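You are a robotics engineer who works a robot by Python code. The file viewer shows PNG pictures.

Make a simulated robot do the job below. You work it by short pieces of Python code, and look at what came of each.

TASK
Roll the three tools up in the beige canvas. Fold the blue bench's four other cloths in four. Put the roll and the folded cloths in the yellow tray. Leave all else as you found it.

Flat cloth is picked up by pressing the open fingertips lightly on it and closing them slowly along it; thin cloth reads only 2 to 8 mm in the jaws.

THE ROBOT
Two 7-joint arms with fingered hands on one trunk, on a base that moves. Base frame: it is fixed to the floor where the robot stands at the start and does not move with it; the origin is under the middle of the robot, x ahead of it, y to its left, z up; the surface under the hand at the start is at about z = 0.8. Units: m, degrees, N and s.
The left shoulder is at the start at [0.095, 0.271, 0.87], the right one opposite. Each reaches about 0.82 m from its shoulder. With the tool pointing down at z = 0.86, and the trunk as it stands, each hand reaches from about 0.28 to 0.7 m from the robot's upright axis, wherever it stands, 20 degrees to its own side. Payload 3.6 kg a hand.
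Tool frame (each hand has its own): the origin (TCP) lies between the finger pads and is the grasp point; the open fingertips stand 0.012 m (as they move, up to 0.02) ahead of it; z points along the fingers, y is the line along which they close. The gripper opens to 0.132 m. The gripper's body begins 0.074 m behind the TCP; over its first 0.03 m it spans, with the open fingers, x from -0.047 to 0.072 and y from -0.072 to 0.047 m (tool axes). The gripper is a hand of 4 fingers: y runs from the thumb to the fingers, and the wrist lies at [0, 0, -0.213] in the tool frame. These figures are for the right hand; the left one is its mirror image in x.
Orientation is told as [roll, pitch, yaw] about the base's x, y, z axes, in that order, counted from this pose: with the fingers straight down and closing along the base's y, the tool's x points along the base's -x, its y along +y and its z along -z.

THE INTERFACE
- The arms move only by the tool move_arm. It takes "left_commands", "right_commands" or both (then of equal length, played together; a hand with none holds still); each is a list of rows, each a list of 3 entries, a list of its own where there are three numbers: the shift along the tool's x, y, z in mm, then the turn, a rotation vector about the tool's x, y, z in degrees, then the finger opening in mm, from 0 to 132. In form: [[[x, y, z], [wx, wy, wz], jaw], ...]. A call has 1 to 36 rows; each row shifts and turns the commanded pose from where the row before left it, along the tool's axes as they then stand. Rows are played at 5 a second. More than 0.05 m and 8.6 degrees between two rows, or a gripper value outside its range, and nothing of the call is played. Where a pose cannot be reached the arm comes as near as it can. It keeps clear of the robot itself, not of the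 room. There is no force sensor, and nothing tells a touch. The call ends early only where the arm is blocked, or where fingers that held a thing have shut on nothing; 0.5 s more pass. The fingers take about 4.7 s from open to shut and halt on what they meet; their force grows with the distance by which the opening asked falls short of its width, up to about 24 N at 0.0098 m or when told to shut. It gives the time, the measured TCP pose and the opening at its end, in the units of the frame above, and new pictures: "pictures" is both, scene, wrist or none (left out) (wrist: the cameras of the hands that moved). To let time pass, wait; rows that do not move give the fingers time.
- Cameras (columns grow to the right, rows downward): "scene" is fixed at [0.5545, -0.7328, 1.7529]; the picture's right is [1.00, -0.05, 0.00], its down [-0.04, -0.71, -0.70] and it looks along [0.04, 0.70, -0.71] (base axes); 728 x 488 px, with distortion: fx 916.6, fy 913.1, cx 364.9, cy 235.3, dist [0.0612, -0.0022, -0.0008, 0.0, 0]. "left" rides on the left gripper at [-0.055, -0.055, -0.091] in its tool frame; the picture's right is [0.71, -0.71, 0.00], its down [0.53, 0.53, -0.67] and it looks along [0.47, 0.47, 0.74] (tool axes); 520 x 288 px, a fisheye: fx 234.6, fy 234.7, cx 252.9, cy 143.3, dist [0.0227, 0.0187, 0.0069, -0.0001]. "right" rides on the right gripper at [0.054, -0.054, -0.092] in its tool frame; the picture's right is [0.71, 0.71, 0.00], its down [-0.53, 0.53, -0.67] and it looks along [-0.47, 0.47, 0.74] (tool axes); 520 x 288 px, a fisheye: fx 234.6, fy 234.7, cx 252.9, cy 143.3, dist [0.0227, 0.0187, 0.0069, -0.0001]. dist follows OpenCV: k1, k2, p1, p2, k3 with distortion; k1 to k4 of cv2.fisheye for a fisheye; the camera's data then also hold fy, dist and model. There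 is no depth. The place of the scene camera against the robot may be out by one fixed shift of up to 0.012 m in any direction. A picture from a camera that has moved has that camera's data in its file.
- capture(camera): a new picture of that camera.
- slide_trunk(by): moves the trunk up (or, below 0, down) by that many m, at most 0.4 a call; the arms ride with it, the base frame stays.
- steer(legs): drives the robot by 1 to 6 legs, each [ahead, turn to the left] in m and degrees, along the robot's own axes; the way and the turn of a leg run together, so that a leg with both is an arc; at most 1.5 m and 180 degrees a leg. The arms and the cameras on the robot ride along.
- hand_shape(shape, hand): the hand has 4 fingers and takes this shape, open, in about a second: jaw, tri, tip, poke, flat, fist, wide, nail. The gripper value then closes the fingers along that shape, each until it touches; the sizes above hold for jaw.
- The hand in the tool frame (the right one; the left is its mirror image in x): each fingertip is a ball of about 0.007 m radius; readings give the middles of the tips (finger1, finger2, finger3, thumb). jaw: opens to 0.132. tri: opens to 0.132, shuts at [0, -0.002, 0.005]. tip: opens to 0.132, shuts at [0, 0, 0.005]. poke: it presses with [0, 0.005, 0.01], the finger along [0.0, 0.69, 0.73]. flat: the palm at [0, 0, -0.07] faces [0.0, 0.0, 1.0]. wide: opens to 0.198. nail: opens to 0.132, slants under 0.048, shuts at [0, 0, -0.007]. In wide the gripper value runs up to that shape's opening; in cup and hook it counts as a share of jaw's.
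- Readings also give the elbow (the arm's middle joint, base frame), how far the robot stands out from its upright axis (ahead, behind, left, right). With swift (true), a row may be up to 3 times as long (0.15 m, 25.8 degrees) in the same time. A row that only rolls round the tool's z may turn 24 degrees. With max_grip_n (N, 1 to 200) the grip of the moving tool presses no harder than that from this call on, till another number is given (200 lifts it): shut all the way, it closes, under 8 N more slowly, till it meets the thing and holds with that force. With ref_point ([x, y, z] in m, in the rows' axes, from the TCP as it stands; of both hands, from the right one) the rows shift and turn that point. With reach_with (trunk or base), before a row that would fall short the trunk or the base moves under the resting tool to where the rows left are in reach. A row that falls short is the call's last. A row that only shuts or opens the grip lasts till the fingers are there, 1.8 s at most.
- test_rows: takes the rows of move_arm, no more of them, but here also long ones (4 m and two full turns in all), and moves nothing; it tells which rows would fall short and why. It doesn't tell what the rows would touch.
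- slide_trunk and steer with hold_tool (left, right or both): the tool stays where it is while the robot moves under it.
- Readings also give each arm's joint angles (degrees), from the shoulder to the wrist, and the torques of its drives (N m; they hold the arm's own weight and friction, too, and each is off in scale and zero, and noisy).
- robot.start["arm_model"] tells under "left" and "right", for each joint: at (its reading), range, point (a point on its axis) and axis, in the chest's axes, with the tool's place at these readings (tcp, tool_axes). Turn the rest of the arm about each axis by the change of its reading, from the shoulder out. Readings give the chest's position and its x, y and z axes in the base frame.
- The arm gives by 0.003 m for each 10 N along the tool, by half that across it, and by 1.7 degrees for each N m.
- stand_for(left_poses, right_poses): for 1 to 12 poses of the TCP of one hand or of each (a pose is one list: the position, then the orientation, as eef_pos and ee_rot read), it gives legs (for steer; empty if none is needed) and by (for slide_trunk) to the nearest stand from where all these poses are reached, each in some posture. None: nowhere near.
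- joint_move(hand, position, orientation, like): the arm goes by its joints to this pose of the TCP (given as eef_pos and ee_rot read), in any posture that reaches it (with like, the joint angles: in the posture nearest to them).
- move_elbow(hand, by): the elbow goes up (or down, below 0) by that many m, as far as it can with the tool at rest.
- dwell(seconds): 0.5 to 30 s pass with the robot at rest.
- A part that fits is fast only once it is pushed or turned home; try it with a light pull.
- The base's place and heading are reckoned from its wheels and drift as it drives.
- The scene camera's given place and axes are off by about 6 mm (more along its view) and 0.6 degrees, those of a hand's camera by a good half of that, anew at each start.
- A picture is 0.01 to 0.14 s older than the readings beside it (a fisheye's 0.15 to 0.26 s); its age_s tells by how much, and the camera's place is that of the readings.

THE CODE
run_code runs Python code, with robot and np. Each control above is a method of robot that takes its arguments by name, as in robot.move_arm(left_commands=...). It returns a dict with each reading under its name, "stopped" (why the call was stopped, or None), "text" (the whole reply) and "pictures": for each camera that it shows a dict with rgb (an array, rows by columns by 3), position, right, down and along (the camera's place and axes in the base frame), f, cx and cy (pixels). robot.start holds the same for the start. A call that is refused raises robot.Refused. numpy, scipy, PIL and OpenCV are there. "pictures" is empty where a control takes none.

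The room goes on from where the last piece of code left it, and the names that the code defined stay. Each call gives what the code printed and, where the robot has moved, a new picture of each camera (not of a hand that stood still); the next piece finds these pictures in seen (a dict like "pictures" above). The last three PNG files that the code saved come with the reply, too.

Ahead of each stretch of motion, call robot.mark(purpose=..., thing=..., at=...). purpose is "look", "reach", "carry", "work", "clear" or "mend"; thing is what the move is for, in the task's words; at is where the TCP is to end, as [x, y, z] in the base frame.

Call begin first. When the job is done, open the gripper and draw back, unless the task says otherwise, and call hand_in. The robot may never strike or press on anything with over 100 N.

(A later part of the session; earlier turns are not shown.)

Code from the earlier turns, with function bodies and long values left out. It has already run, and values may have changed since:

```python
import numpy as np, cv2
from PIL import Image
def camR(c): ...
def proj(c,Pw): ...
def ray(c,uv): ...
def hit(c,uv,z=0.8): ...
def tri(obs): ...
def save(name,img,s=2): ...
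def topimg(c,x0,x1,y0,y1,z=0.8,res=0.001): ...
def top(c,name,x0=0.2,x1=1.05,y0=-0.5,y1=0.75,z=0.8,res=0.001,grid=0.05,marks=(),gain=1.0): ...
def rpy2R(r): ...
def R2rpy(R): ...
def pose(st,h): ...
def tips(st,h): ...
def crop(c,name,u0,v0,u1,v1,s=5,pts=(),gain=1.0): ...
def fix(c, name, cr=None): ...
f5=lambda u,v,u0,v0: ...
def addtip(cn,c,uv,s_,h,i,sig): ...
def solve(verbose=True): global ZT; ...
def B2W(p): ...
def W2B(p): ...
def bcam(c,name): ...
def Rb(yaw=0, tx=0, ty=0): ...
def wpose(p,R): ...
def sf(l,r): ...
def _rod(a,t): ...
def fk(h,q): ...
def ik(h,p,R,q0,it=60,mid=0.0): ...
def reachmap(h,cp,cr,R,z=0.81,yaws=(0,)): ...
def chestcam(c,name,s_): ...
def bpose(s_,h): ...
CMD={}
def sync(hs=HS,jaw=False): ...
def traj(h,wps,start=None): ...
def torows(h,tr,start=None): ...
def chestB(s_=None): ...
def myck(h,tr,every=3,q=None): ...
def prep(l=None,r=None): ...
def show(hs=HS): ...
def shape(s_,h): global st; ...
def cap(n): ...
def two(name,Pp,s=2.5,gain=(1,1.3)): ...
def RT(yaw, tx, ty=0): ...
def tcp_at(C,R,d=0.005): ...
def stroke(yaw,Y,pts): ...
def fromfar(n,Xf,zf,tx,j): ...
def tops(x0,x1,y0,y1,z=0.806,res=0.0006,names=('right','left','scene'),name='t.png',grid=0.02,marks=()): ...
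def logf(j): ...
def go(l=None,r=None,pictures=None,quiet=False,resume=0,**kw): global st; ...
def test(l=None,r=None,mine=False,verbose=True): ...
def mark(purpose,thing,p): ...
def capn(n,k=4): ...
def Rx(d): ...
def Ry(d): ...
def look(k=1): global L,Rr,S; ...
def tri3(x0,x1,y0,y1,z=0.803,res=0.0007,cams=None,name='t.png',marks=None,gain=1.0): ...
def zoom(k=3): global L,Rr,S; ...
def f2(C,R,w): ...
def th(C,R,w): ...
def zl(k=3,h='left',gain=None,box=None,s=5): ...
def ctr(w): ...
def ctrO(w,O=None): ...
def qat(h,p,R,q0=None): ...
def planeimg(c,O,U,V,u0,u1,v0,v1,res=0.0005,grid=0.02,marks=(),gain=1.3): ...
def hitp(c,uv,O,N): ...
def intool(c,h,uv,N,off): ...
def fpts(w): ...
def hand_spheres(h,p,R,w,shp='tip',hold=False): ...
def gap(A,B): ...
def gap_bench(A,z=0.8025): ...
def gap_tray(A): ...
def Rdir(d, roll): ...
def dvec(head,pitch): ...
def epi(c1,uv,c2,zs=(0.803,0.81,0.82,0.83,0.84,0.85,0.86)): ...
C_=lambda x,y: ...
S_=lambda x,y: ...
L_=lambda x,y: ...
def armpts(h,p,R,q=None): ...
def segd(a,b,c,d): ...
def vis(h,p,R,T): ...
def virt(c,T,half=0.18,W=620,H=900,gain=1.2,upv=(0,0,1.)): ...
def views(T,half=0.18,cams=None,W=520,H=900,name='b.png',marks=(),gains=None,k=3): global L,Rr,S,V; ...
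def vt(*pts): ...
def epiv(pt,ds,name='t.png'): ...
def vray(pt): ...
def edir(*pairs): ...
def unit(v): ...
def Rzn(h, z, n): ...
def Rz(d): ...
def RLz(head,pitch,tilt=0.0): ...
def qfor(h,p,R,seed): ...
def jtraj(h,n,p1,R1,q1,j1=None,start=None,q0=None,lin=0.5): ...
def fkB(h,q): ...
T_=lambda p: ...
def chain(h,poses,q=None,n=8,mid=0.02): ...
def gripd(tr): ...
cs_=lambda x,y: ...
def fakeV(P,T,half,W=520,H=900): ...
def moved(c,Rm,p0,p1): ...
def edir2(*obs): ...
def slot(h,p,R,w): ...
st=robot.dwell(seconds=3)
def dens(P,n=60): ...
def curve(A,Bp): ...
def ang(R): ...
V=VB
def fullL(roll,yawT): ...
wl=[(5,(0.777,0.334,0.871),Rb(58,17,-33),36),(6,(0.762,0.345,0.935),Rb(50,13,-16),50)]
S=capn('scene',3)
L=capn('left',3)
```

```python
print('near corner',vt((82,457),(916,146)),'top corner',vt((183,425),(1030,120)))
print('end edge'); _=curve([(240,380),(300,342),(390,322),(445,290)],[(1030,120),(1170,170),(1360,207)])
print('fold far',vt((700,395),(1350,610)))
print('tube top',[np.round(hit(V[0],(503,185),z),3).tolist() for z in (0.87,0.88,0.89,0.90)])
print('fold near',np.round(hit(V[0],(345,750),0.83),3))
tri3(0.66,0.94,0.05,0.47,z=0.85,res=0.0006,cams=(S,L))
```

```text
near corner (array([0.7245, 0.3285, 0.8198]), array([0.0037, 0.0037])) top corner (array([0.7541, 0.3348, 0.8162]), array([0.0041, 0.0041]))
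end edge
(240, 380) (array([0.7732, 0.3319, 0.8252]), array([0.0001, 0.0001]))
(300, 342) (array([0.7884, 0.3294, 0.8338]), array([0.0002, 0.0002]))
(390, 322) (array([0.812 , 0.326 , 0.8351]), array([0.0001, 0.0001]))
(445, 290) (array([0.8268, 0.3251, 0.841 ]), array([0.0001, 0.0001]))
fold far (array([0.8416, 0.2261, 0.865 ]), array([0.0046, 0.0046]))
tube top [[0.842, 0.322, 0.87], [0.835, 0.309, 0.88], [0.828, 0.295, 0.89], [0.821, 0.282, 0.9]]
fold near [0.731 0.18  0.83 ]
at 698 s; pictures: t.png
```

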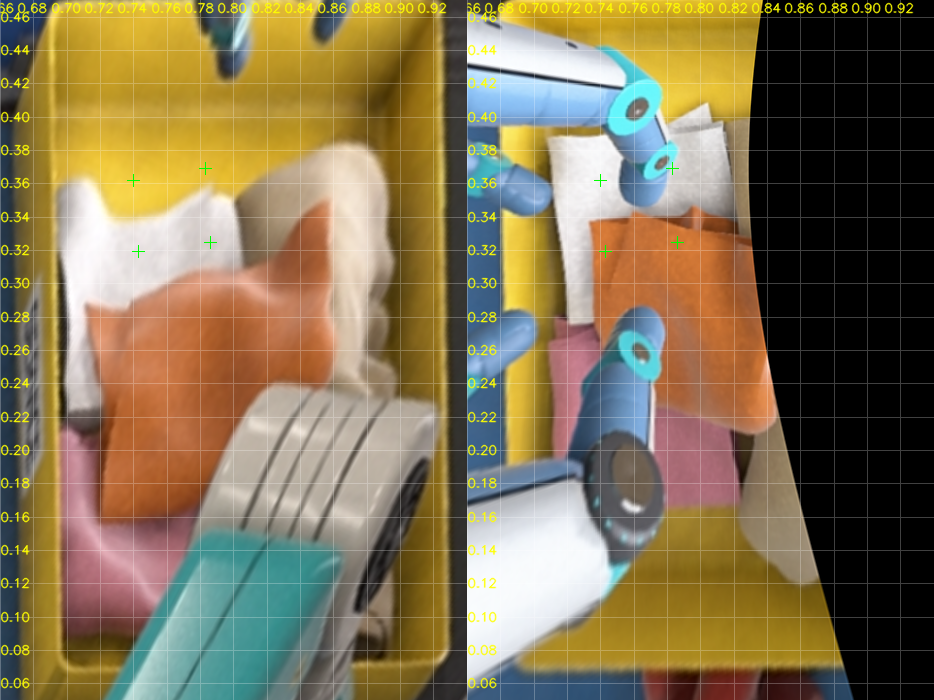

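```python
RP=Rb(45,6,0); PP=np.array([0.792,0.268,0.8425])
wl=[(9,(0.786,0.275,0.905),RP,96),(6,PP,RP,96),(3,PP,RP,96)]
t_=test(l=wl); assert 'every row is in reach' in t_
print(np.round(slot('left',PP,RP,96),3),min(gap_tray(hand_spheres('left',p,R,j,'jaw')) for p,R,j in traj('left',wl)))
mark('work','orange cloth',PP)
go(l=wl)
S=capn('scene',2); L=capn('left',2)
views((0.79,0.27,0.84),half=0.095,H=780,W=780,cams=(S,L),gains=(1.15,0.95))
```

```text
left rows 18 max step 14.4 mm 2.4 deg
every row is in reach
left fingertips at the last pose, as now bent (base frame): [[0.647, 0.574, 0.842], [0.605, 0.558, 0.837], [0.622, 0.516, 0.837], [0.663, 0.533, 0.842]]
[[0.754 0.229 0.833]
 [0.754 0.307 0.833]
 [0.831 0.307 0.842]
 [0.831 0.229 0.842]] 0.04221466722728571
t 701.5
left p [0.792  0.2675 0.8448] err mm [-0.  -0.5  2.3] deg [-0.1 -0.3  0.1] w 0.0933 jaw q [  92.   33. -117.   41.  -54.   61.  -28.] tau [18.21, 4.72, 2.57, -3.54, -0.01, -0.05, 0.04]
at 702 s; pictures: scene, left, b.png
```

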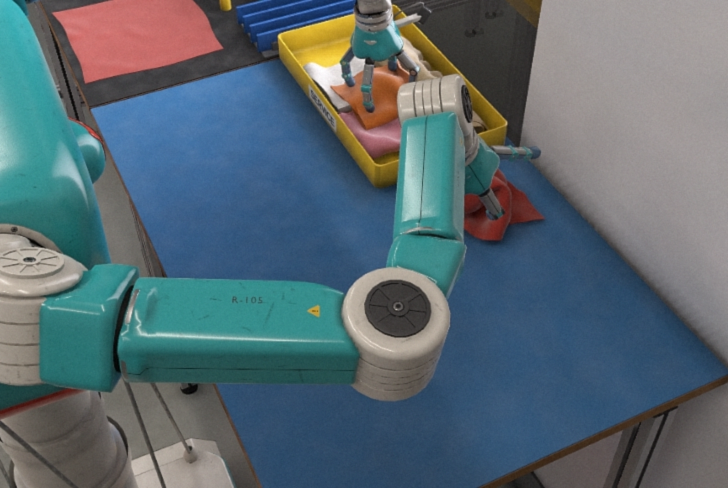

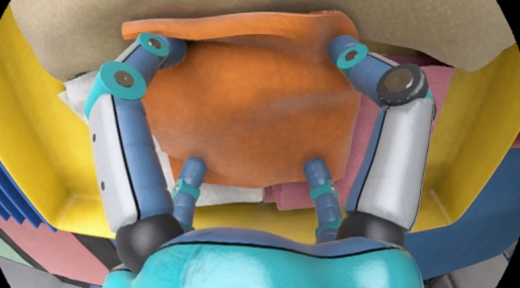

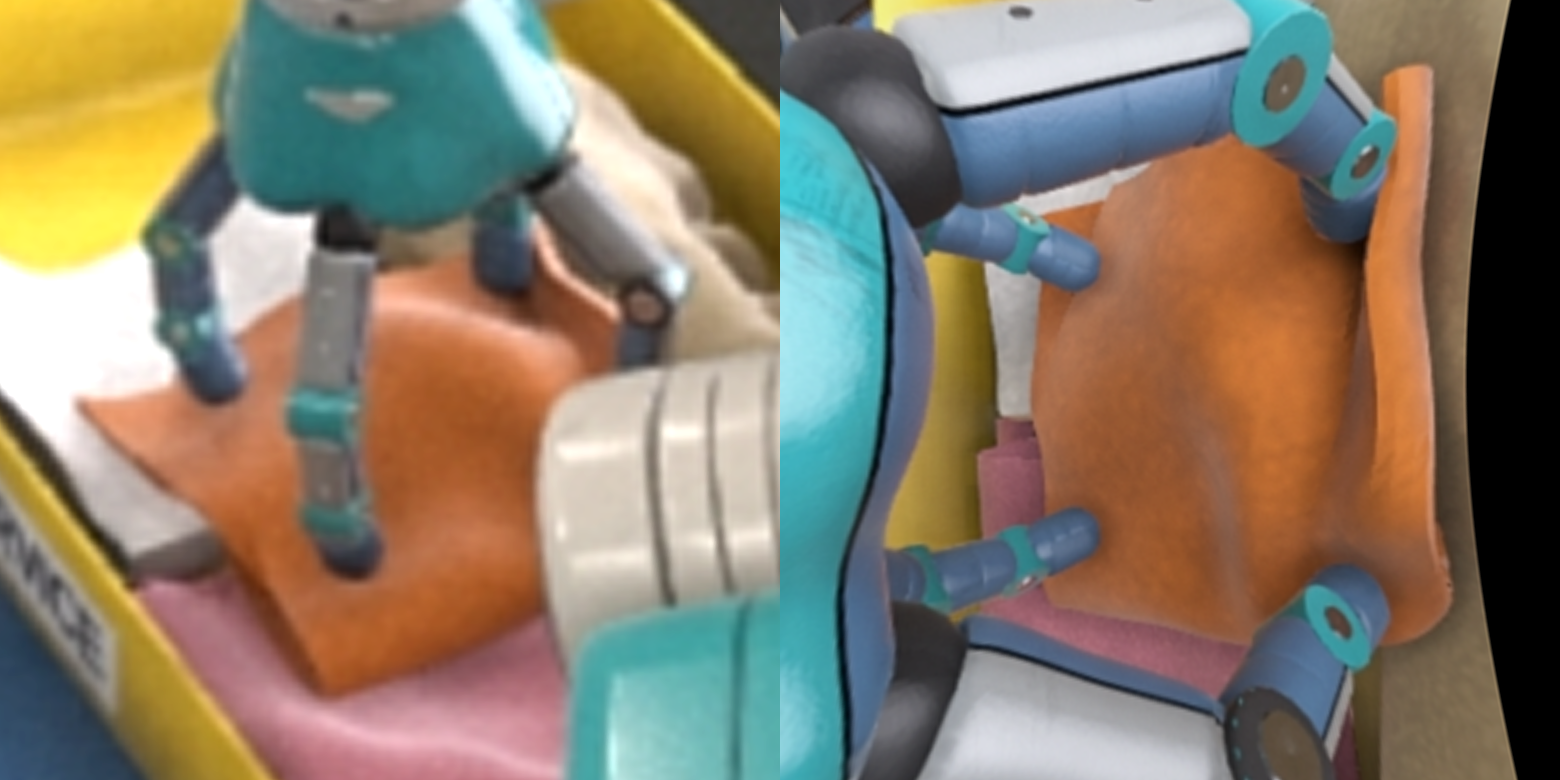

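```python
Rr=capn('right',5); S=capn('scene',4)
views((0.845,-0.03,0.825),half=0.085,H=780,W=780,cams=(S,Rr),gains=(1.5,2.0))
print(Rr['position'])
```

```text
[ 0.6566 -0.2189  1.0061]
at 702 s; pictures: b.png
```

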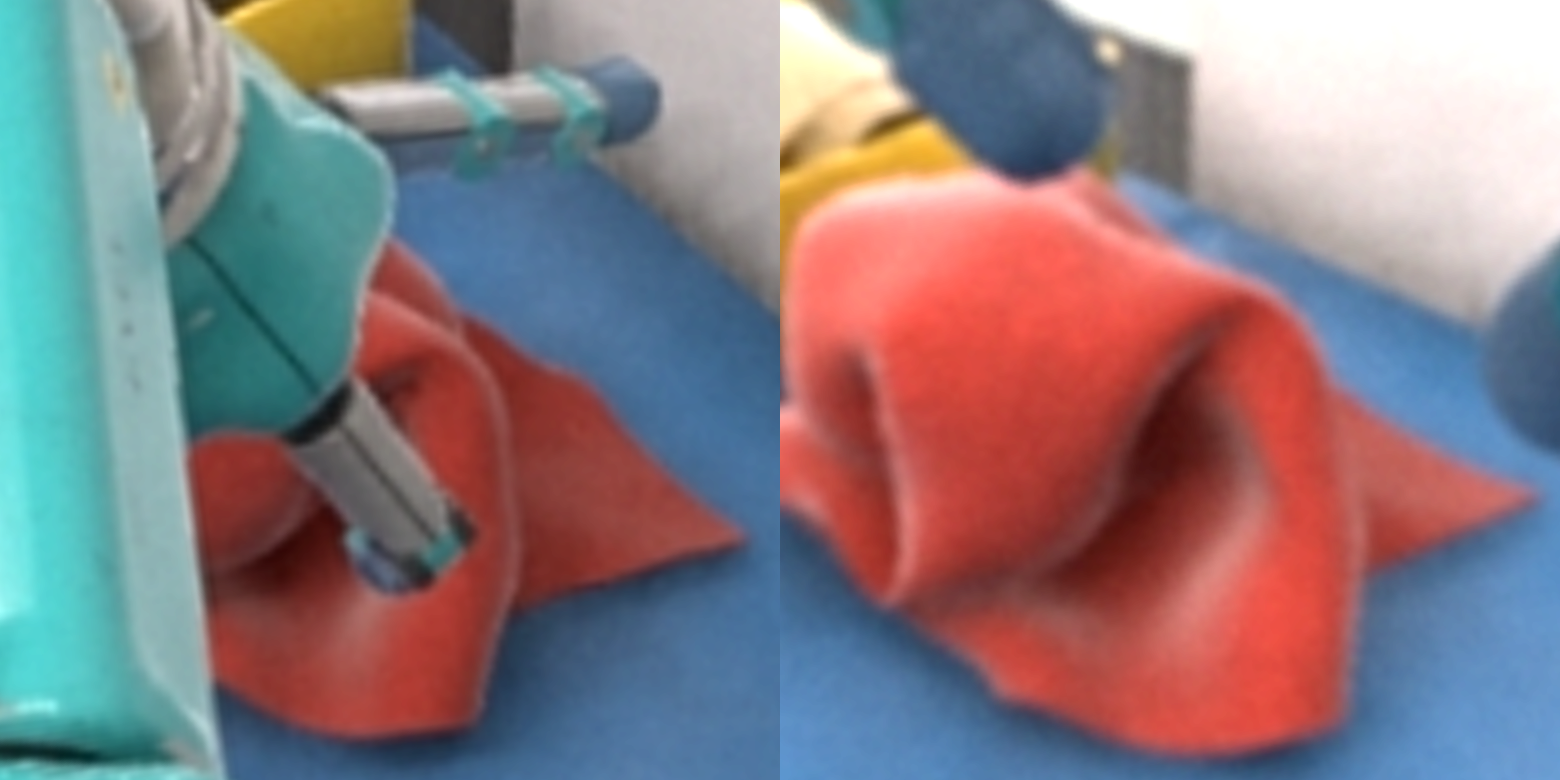

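```python
def camat(h,p,R,ref,s_=None):
    p0,R0=bpose(s_ or st,h); c=dict(ref); D=R@R0.T
    c['position']=np.array(p)+D@(np.array(ref['position'])-p0)
    for k in ('right','down','along'): c[k]=D@np.array(ref[k])
    return c
HP=np.array([(0.77,-0.1,0.81),(0.89,-0.09,0.81),(0.90,0.05,0.81),(0.77,0.05,0.81),(0.83,-0.02,0.86)])
for p_,R_ in [((0.66,0.06,0.98),(-40,0,-50)),((0.68,0.05,0.96),(-45,-5,-45)),((0.66,0.04,0.97),(-45,0,-55)),((0.67,0.07,0.98),(-45,-5,-55)),((0.68,0.10,0.98),(-45,0,-45))]:
    print(p_,R_,np.round(proj(camat('left',p_,Rb(*R_),L),HP)).tolist(), 'gap %.3f'%gap(hand_spheres('left',p_,Rb(*R_),40,'jaw'),hand_spheres('right',*CMD['right'],'tip')))
```

```text
(0.66, 0.06, 0.98) (-40, 0, -50) [[175.0, 37.0], [102.0, 45.0], [76.0, 134.0], [158.0, 141.0], [108.0, 73.0]] gap 0.136
(0.68, 0.05, 0.96) (-45, -5, -45) [[171.0, 27.0], [90.0, 44.0], [75.0, 147.0], [166.0, 144.0], [102.0, 77.0]] gap 0.122
(0.66, 0.04, 0.97) (-45, 0, -55) [[175.0, 64.0], [102.0, 77.0], [81.0, 169.0], [164.0, 173.0], [108.0, 106.0]] gap 0.117
(0.67, 0.07, 0.98) (-45, -5, -55) [[172.0, 51.0], [99.0, 63.0], [78.0, 153.0], [163.0, 152.0], [109.0, 87.0]] gap 0.143
(0.68, 0.1, 0.98) (-45, 0, -45) [[192.0, 5.0], [119.0, 20.0], [100.0, 107.0], [184.0, 104.0], [130.0, 41.0]] gap 0.171
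at 702 s; pictures: none, as the robot has not moved
```

```python
wl=[(5,(0.785,0.266,0.915),Rb(42,6,-2),94),(15,(0.678,0.11,0.98),Rb(-45,0,-50),40)]
assert 'every row is in reach' in test(l=wl)
tr_=traj('left',wl); print(min(gap_tray(hand_spheres('left',p,R,j,'jaw')) for p,R,j in tr_), min(gap(hand_spheres('left',p,R,j,'jaw'),hand_spheres('right',*CMD['right'],'tip')) for p,R,j in tr_))
mark('reach','red cloth',wl[-1][1])
go(l=wl)
L=capn('left',5); S=capn('scene',4)
views((0.84,-0.02,0.825),half=0.095,H=780,W=780,cams=(L,Rr),gains=(1.7,2.0))
crop(S,'a.png',290,10,500,190,s=6)
```

```text
left rows 20 max step 18.0 mm 7.4 deg
every row is in reach
left fingertips at the last pose, as now bent (base frame): [[0.634, 0.343, 1.009], [0.615, 0.388, 0.949], [0.544, 0.361, 0.949], [0.562, 0.315, 1.008]]
0.04413773382151716 0.18164979439948395
t 706.0
left p [0.6782 0.1098 0.9819] err mm [ 0.2 -0.2  1.9] deg [-0.3 -0.  -0.3] w 0.037 jaw q [  82.   57.  -80.   84.  -40.   52. -112.] tau [15.54, 4.12, 5.84, -1.24, 0.41, -0.18, 0.11]
at 706 s; pictures: scene, left, b.png, a.png
```

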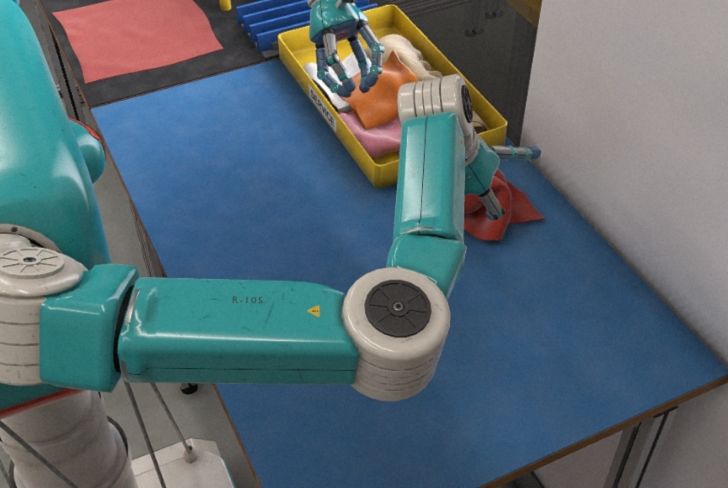

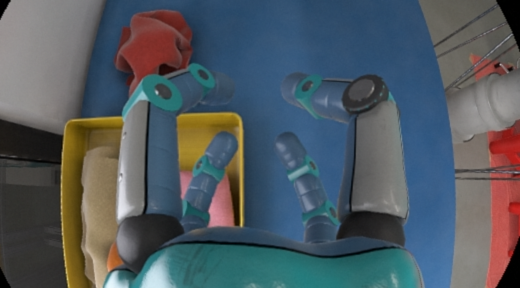

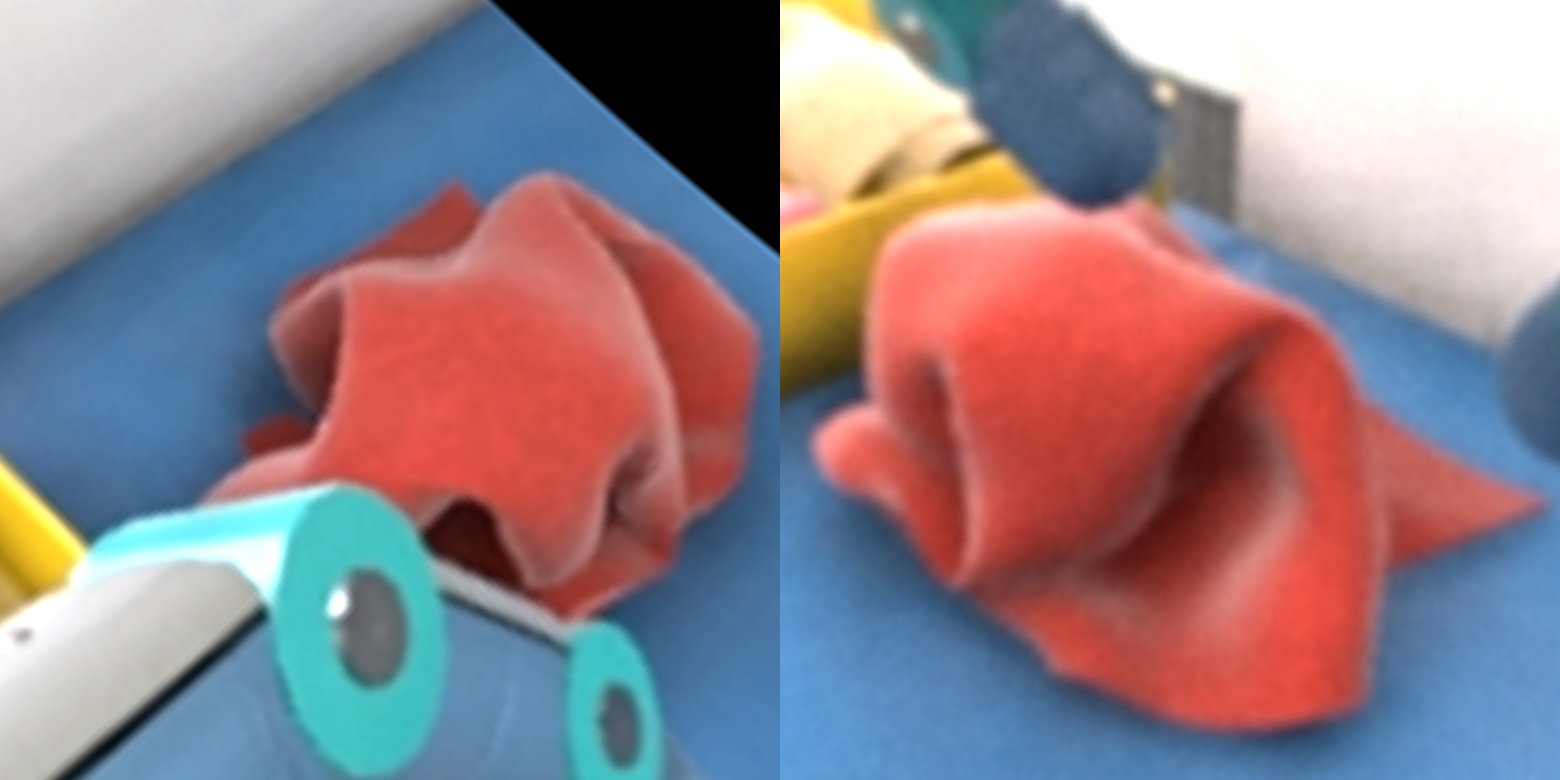

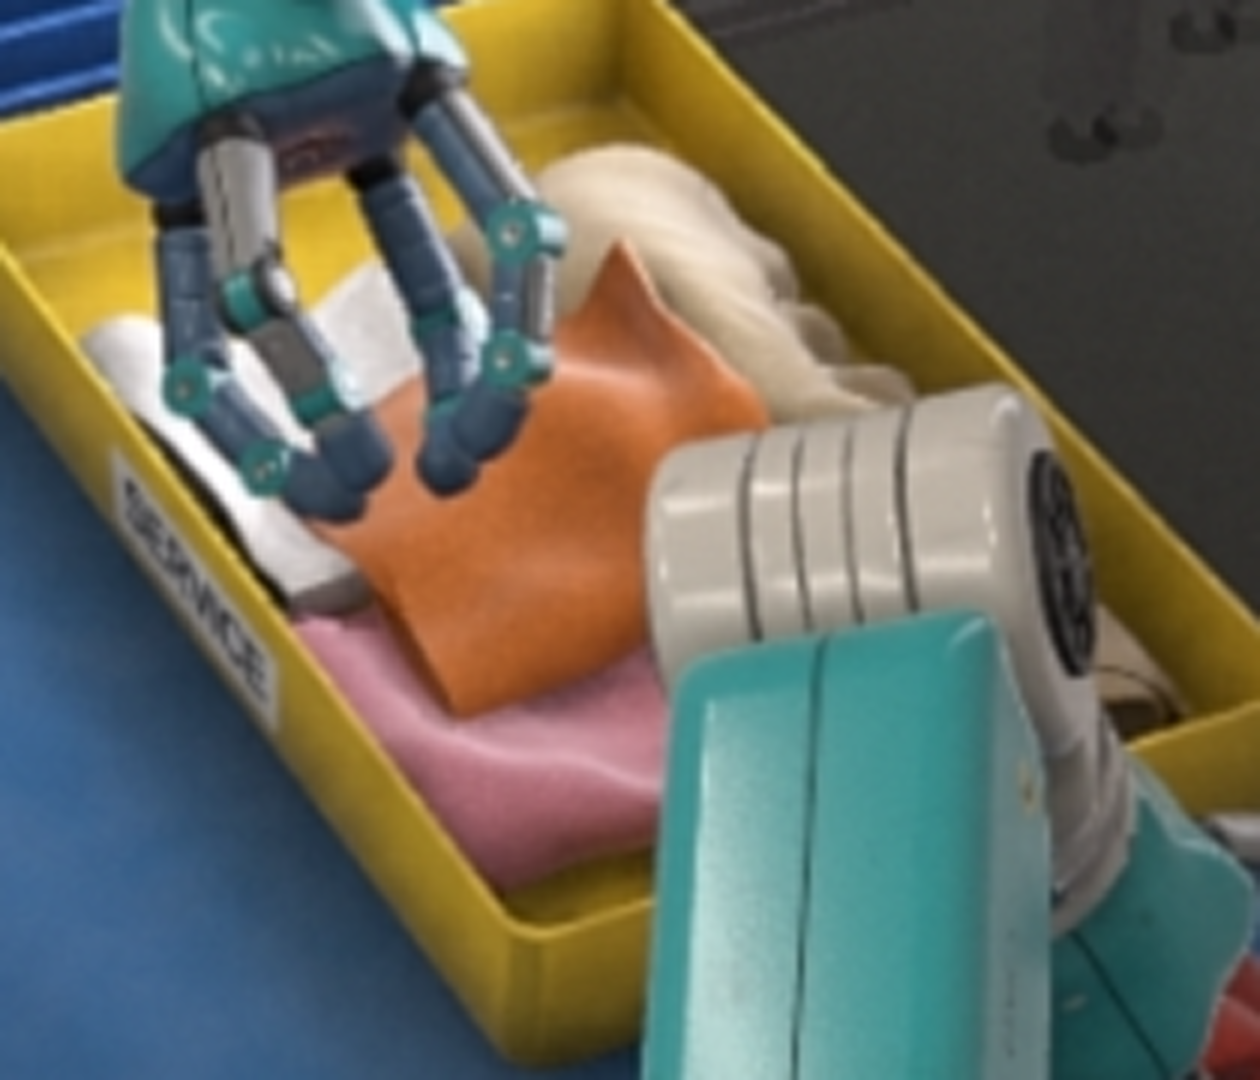

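```python
print('far corner',vt((457,183),(1545,505)))
print('fold pt',vt((757,335),(1367,700)))
print('ridge'); _=curve([(550,172),(600,200),(660,240),(720,295),(757,335)],[(1240,285),(1300,310),(1350,370),(1380,470),(1385,550),(1367,700)])
print('edge'); _=curve([(752,400),(745,470),(690,520),(670,570),(590,615)],[(1367,700),(1290,730),(1200,730),(1050,668),(960,585),(880,500),(815,460)])
print('top'); _=curve([(350,280),(460,265),(540,585),(610,480),(670,400)],[(870,300),(900,230),(1000,200),(1140,205),(1240,285)])
```

```text
far corner (array([ 0.8908, -0.0971,  0.8083]), array([0.0013, 0.0013]))
fold pt (array([ 0.7993, -0.1124,  0.8137]), array([0.006, 0.006]))
ridge
(550, 172) (array([ 0.8337, -0.0658,  0.8703]), array([0.0006, 0.0006]))
(600, 200) (array([ 0.8333, -0.0863,  0.8492]), array([0.0001, 0.0001]))
(660, 240) (array([ 0.8228, -0.1007,  0.8325]), array([0.0001, 0.0001]))
(720, 295) (array([ 0.8078, -0.1112,  0.8155]), array([0., 0.]))
(757, 335) (array([ 0.7993, -0.1124,  0.8137]), array([0.006, 0.006]))
edge
(752, 400) (array([ 0.7824, -0.0936,  0.8087]), array([0.0001, 0.0001]))
(745, 470) (array([ 0.7681, -0.0698,  0.815 ]), array([0.0001, 0.0001]))
(690, 520) (array([ 0.7705, -0.0532,  0.8083]), array([0., 0.]))
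(670, 570) (array([ 0.756 , -0.0204,  0.8386]), array([0., 0.]))
(590, 615) (array([ 0.7656, -0.0084,  0.823 ]), array([0.0001, 0.0001]))
top
(350, 280) (array([ 0.8449, -0.0124,  0.8655]), array([0., 0.]))
(460, 265) (array([ 0.8205, -0.0213,  0.8819]), array([0.0001, 0.0001]))
(540, 585) (array([0.7722, 0.0097, 0.8594]), array([0.0069, 0.0069]))
(610, 480) (array([ 0.7682, -0.0083,  0.8724]), array([0.0013, 0.0013]))
(670, 400) (array([ 0.7658, -0.0214,  0.8859]), array([0.0001, 0.0001]))
at 706 s; pictures: none, as the robot has not moved
```

```python
print('arch'); _=curve([(575,215),(620,275),(660,350),(682,440),(685,505)],[(1290,315),(1230,365),(1185,440),(1160,500),(1100,550),(1000,590)])
zP=dvec(51,48); PRD=np.array([0.835,-0.082,0.829]); RRD=Rzn('right',zP,dvec(-39,0)); print(ang(RRD))
wr=[(17,PRD-0.065*zP,RRD,44),(6,PRD,RRD,42)]
tr_=traj('right',wr,start=[CMD['right'][0],CMD['right'][1],132]); t_=test(r=tr_,mine=True)
print([round(gap_bench(hand_spheres('right',p,R,j,'jaw')),3) for p,R,j in tr_])
print(np.round(slot('right',PRD,RRD,42),3))
views((0.84,-0.06,0.83),half=0.07,H=700,W=780,cams=(L,Rr),gains=(1.7,1.9),marks=slot('right',PRD,RRD,42)+slot('right',PRD-0.025*zP,RRD,42))
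```

```text
arch
(575, 215) (array([ 0.8238, -0.0636,  0.8655]), array([0.0001, 0.0001]))
(620, 275) (array([ 0.8091, -0.0638,  0.8567]), array([0., 0.]))
(660, 350) (array([ 0.7952, -0.0649,  0.8408]), array([0.0001, 0.0001]))
(682, 440) (array([ 0.7796, -0.0563,  0.8289]), array([0.0002, 0.0002]))
(685, 505) (array([ 0.7698, -0.047 ,  0.8218]), array([0.0001, 0.0001]))
[-264.   26.   33.]
right rows 23 max step 13.2 mm 6.2 deg
r 0 [ 0.737 -0.149  0.953] [ 76.  44. -61.  91.  66. -76. -37.] elbow [ 0.48 -0.42  1.11] 
r 3 [ 0.747 -0.145  0.943] [ 76.  46. -65.  91.  65. -68. -51.] elbow [ 0.48 -0.42  1.11] 
r 6 [ 0.759 -0.14   0.931] [ 75.  46. -67.  89.  66. -59. -70.] elbow [ 0.47 -0.43  1.11] 
r 9 [ 0.774 -0.134  0.917] [ 74.  46. -68.  85.  70. -50. -94.] elbow [ 0.47 -0.43  1.1 ] 
r 12 [ 0.789 -0.127  0.901] [  72.   43.  -68.   77.   78.  -45. -120.] elbow [ 0.47 -0.42  1.09] 
r 15 [ 0.803 -0.119  0.883] [  71.   39.  -67.   68.   86.  -43. -144.] elbow [ 0.48 -0.4   1.07] 
r 18 [ 0.818 -0.105  0.861] [  70.   32.  -64.   58.   88.  -43. -154.] elbow [ 0.48 -0.37  1.06] 
r 21 [ 0.832 -0.086  0.834] [  70.   24.  -61.   45.   89.  -43. -162.] elbow [ 0.49 -0.33  1.04] 
r 22 [ 0.835 -0.082  0.829] [  70.   22.  -60.   42.   89.  -43. -164.] elbow [ 0.49 -0.32  1.04] 
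every row is in reach
right fingertips at the last pose, as now bent (base frame): [[0.854, 0.162, 0.791], [0.786, 0.232, 0.813], [0.758, 0.297, 0.875], [0.829, 0.247, 0.839]]
[np.float64(0.107), np.float64(0.104), np.float64(0.1), np.float64(0.097), np.float64(0.093), np.float64(0.09), np.float64(0.087), np.float64(0.083), np.float64(0.08), np.float64(0.077), np.float64(0.073), np.float64(0.07), np.float64(0.067), np.float64(0.063), np.float64(0.059), np.float64(0.055), np.float64(0.051), np.float64(0.043), np.float64(0.034), np.float64(0.025), np.float64(0.015), np.float64(0.008), np.float64(0.003)]
[[ 0.843 -0.103  0.812]
 [ 0.812 -0.078  0.812]
 [ 0.831 -0.056  0.839]
 [ 0.862 -0.08   0.839]]
at 706 s; pictures: scene, b.png
```

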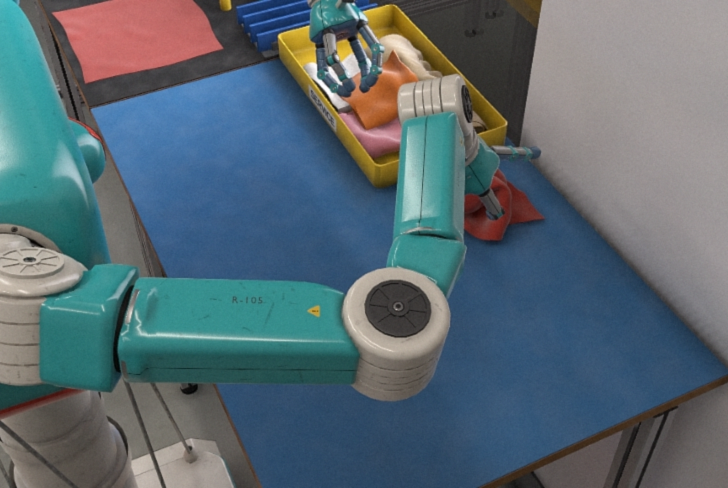

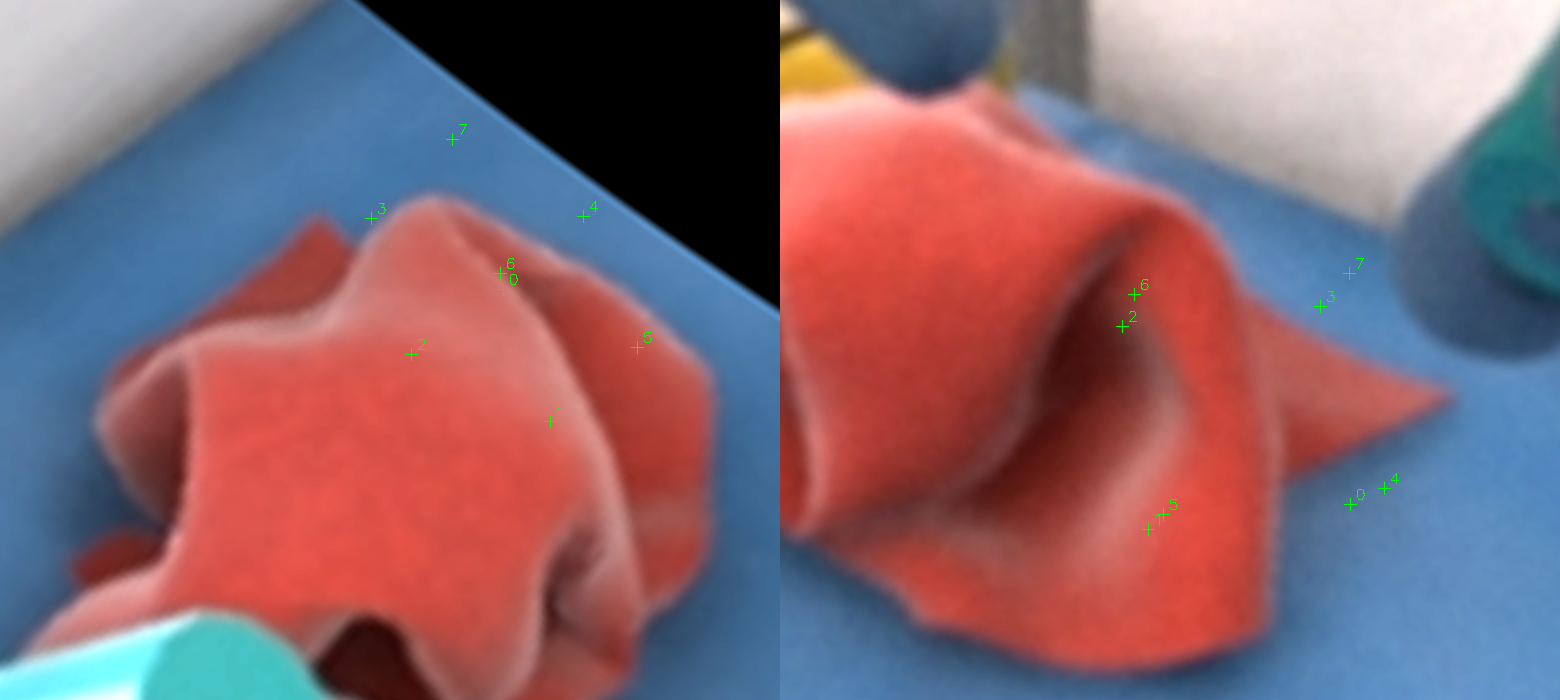

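```python
show(); 
mark('reach','red cloth',PRD)
shape('jaw','right')
wr=[(17,PRD-0.065*zP,RRD,44),(6,PRD,RRD,42)]
assert 'every row is in reach' in test(r=wr)
go(r=wr)
views((0.835,-0.08,0.835),half=0.06,H=700,k=3,marks=[PRD])
```

```text
left p [0.6782 0.1098 0.9819] err mm [ 0.2 -0.2  1.9] deg [-0.3 -0.  -0.3] w 0.037 jaw q [  82.   57.  -80.   84.  -40.   52. -112.] tau [15.54, 4.12, 5.84, -1.24, 0.41, -0.18, 0.11]
right p [ 0.736  -0.1503  0.9552] err mm [ 1.  -0.3  0.2] deg [ 0.2 -0.   0.3] w 0.0387 tip q [ 76.  44. -60.  91.  66. -78. -34.] tau [15.75, 5.35, 5.72, 1.35, -0.27, 0.15, -0.11]
right jaw 0.1272 [[0.0744, 0.0005, 0.005], [0.0002, 0.0726, 0.006], [-0.0706, -0.0004, 0.0075], [0.0, -0.0725, 0.0055]]
right rows 23 max step 13.2 mm 6.2 deg
every row is in reach
right fingertips at the last pose, as now bent (base frame): [[0.846, 0.187, 0.791], [0.748, 0.219, 0.791], [0.772, 0.29, 0.856], [0.867, 0.261, 0.859]]
t 712.1
right p [ 0.8358 -0.0828  0.8287] err mm [ 0.8 -0.8 -0.3] deg [ 0.  -0.2 -0.1] w 0.0427 jaw q [  70.   22.  -61.   43.   89.  -42. -164.] tau [17.64, 5.15, 3.88, 2.37, -0.02, 0.42, -0.09]
at 712 s; pictures: scene, right, b.png
```

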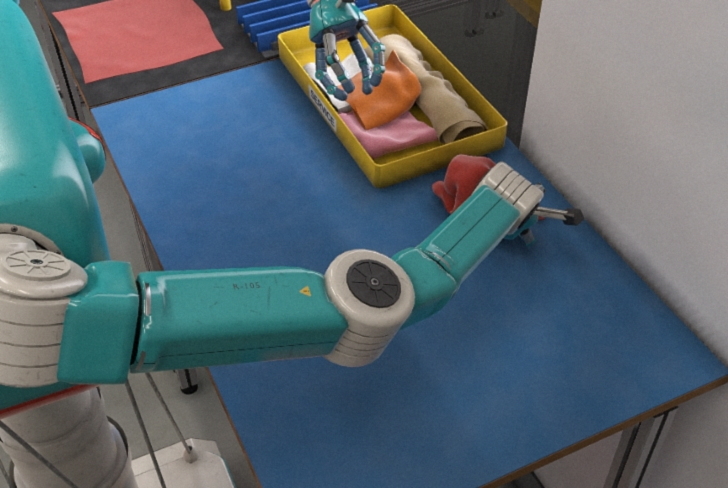

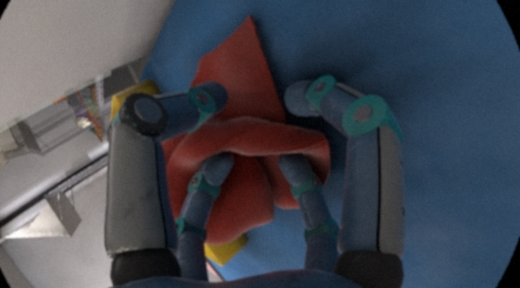

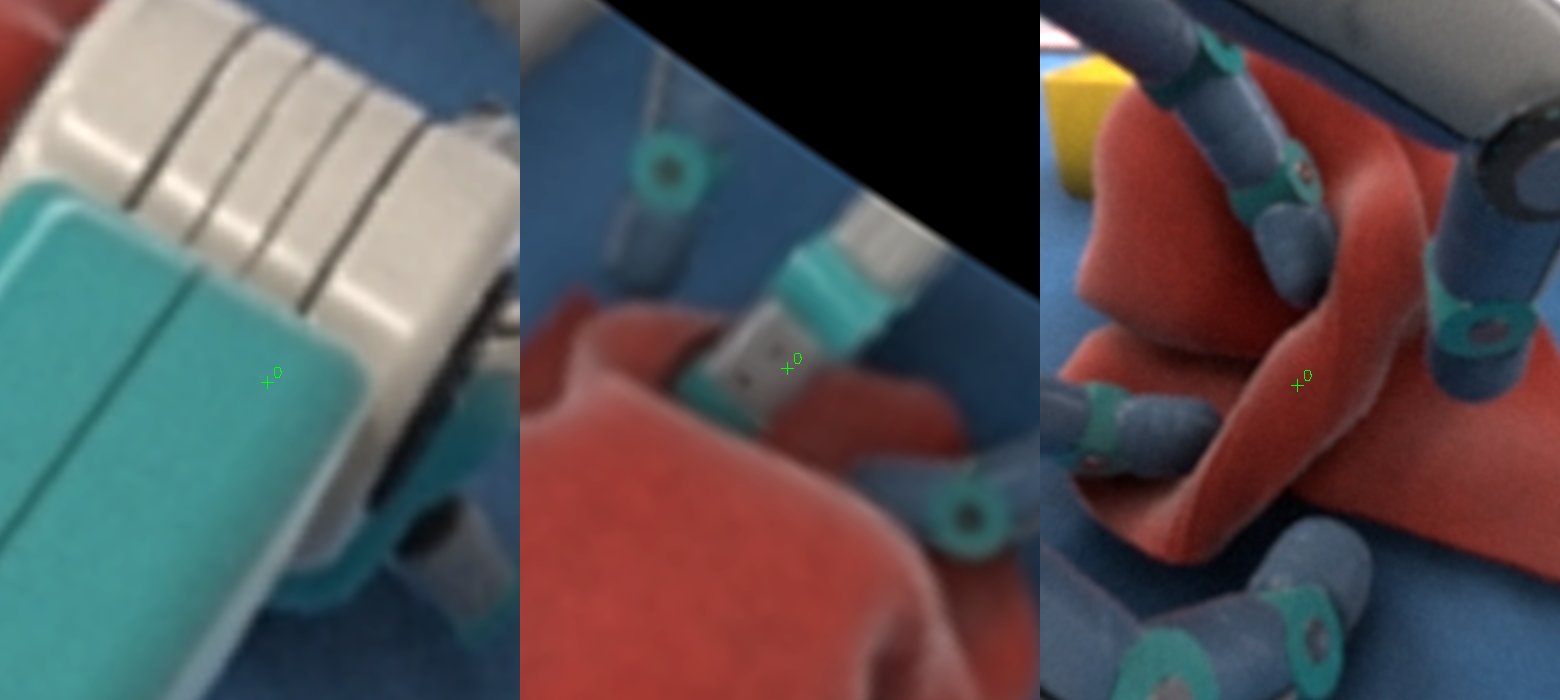

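```python
go(r=[(1,None,None,0)],max_grip_n=15,quiet=True)
go(r=[(1,None,None,0)],max_grip_n=24)
views((0.835,-0.08,0.835),half=0.06,H=700,k=2,marks=[PRD])
```

```text
t 715.4
right p [ 0.8358 -0.0832  0.8288] err mm [ 0.8 -1.2 -0.2] deg [ 0.  -0.2 -0.1] w 0.0 jaw q [  70.   22.  -61.   43.   89.  -43. -164.] tau [17.53, 4.7, 3.83, 2.18, 0.05, 0.35, -0.15]
at 715 s; pictures: scene, right, b.png
```

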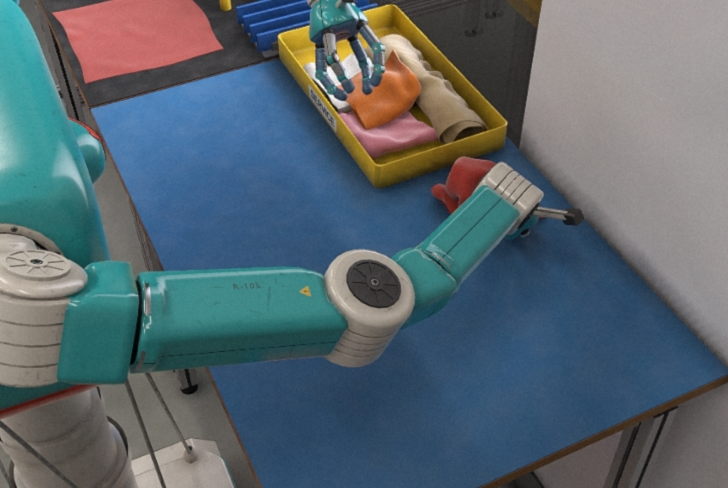

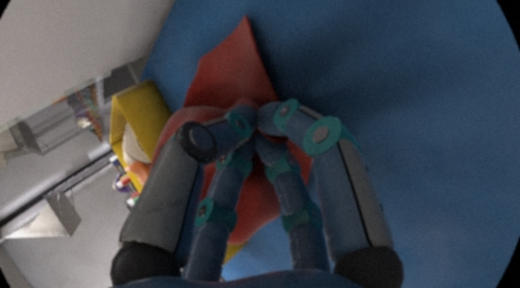

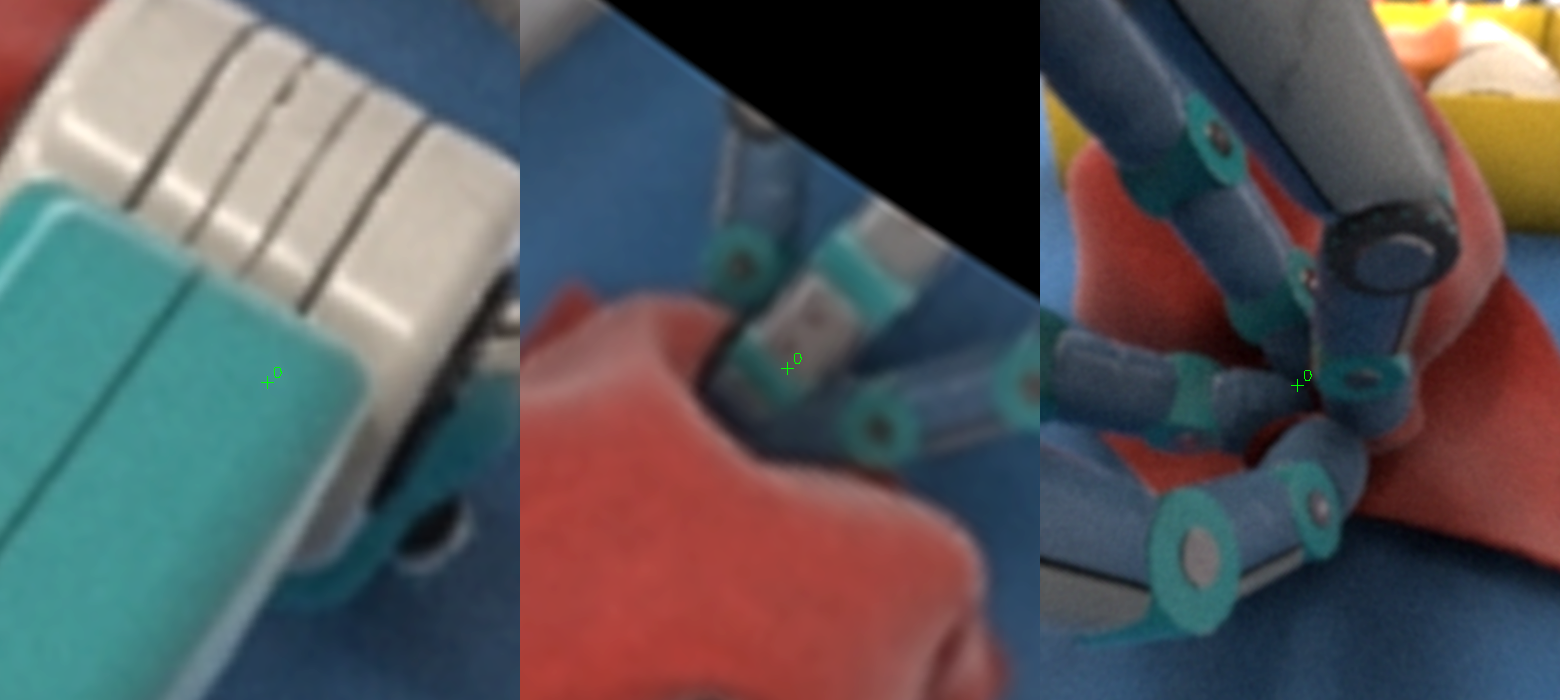

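```python
Rr=capn('right',6); L=capn('left',4)
Image.fromarray(np.clip(cv2.resize(Rr['rgb'][10:260,140:360],None,fx=4,fy=4,interpolation=cv2.INTER_CUBIC)*2.2,0,255).astype(np.uint8)).save('a.png')
views((0.838,-0.08,0.825),half=0.04,H=700,W=780,cams=(L,Rr),gains=(1.9,2.4))
print(st['right_fingertips'])
```

```text
[[0.0102, 0.0, 0.0057], [-0.0001, 0.0073, 0.0063], [-0.0072, -0.0001, 0.0098], [0.0001, -0.0088, 0.0075]]
at 715 s; pictures: a.png, b.png
```

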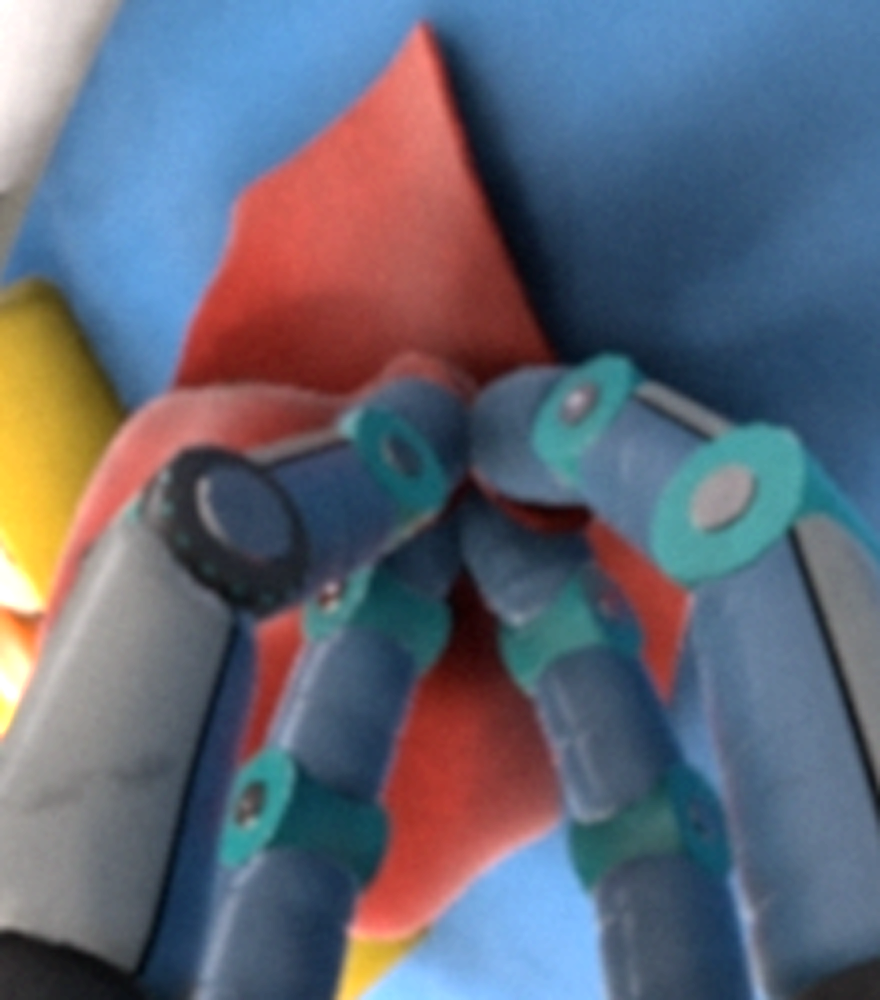

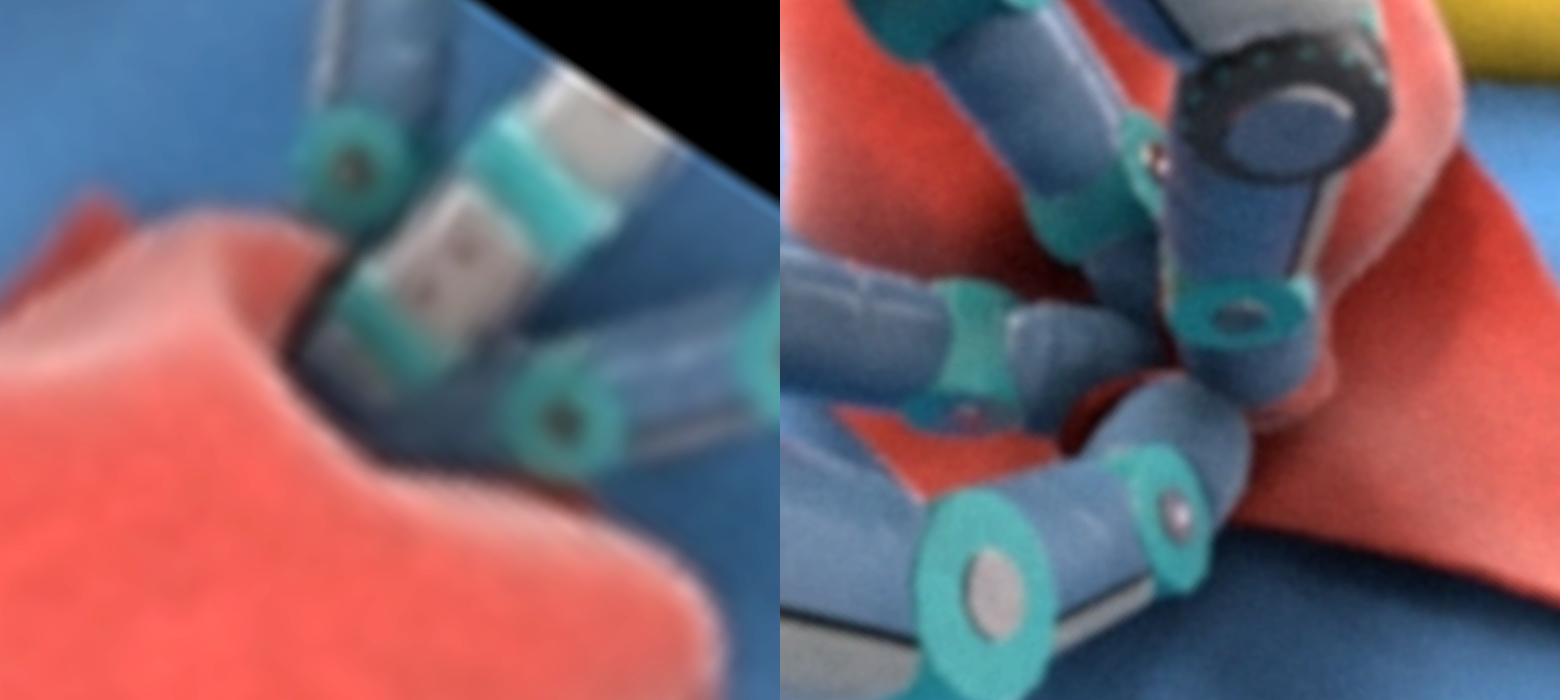

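```python
mark('carry','red cloth',PRD-0.04*zP+[0,0,0.012])
try:
    go(r=[(5,PRD-0.04*zP+[0,0,0.012],RRD,0)])
except RuntimeError as e: print(e)
L=capn('left',3); Rr=capn('right',4)
views((0.825,-0.08,0.84),half=0.075,H=700,W=780,cams=(L,Rr),gains=(1.7,2.0))
```

```text
t 716.7
right p [ 0.8191 -0.1043  0.8707] err mm [ 0.9 -1.5 -0. ] deg [ 0.  -0.3 -0.1] w 0.0 jaw q [  71.   33.  -64.   59.   88.  -44. -153.] tau [17.16, 4.66, 5.58, 1.73, 0.07, 0.34, -0.2]
at 717 s; pictures: scene, right, b.png
```

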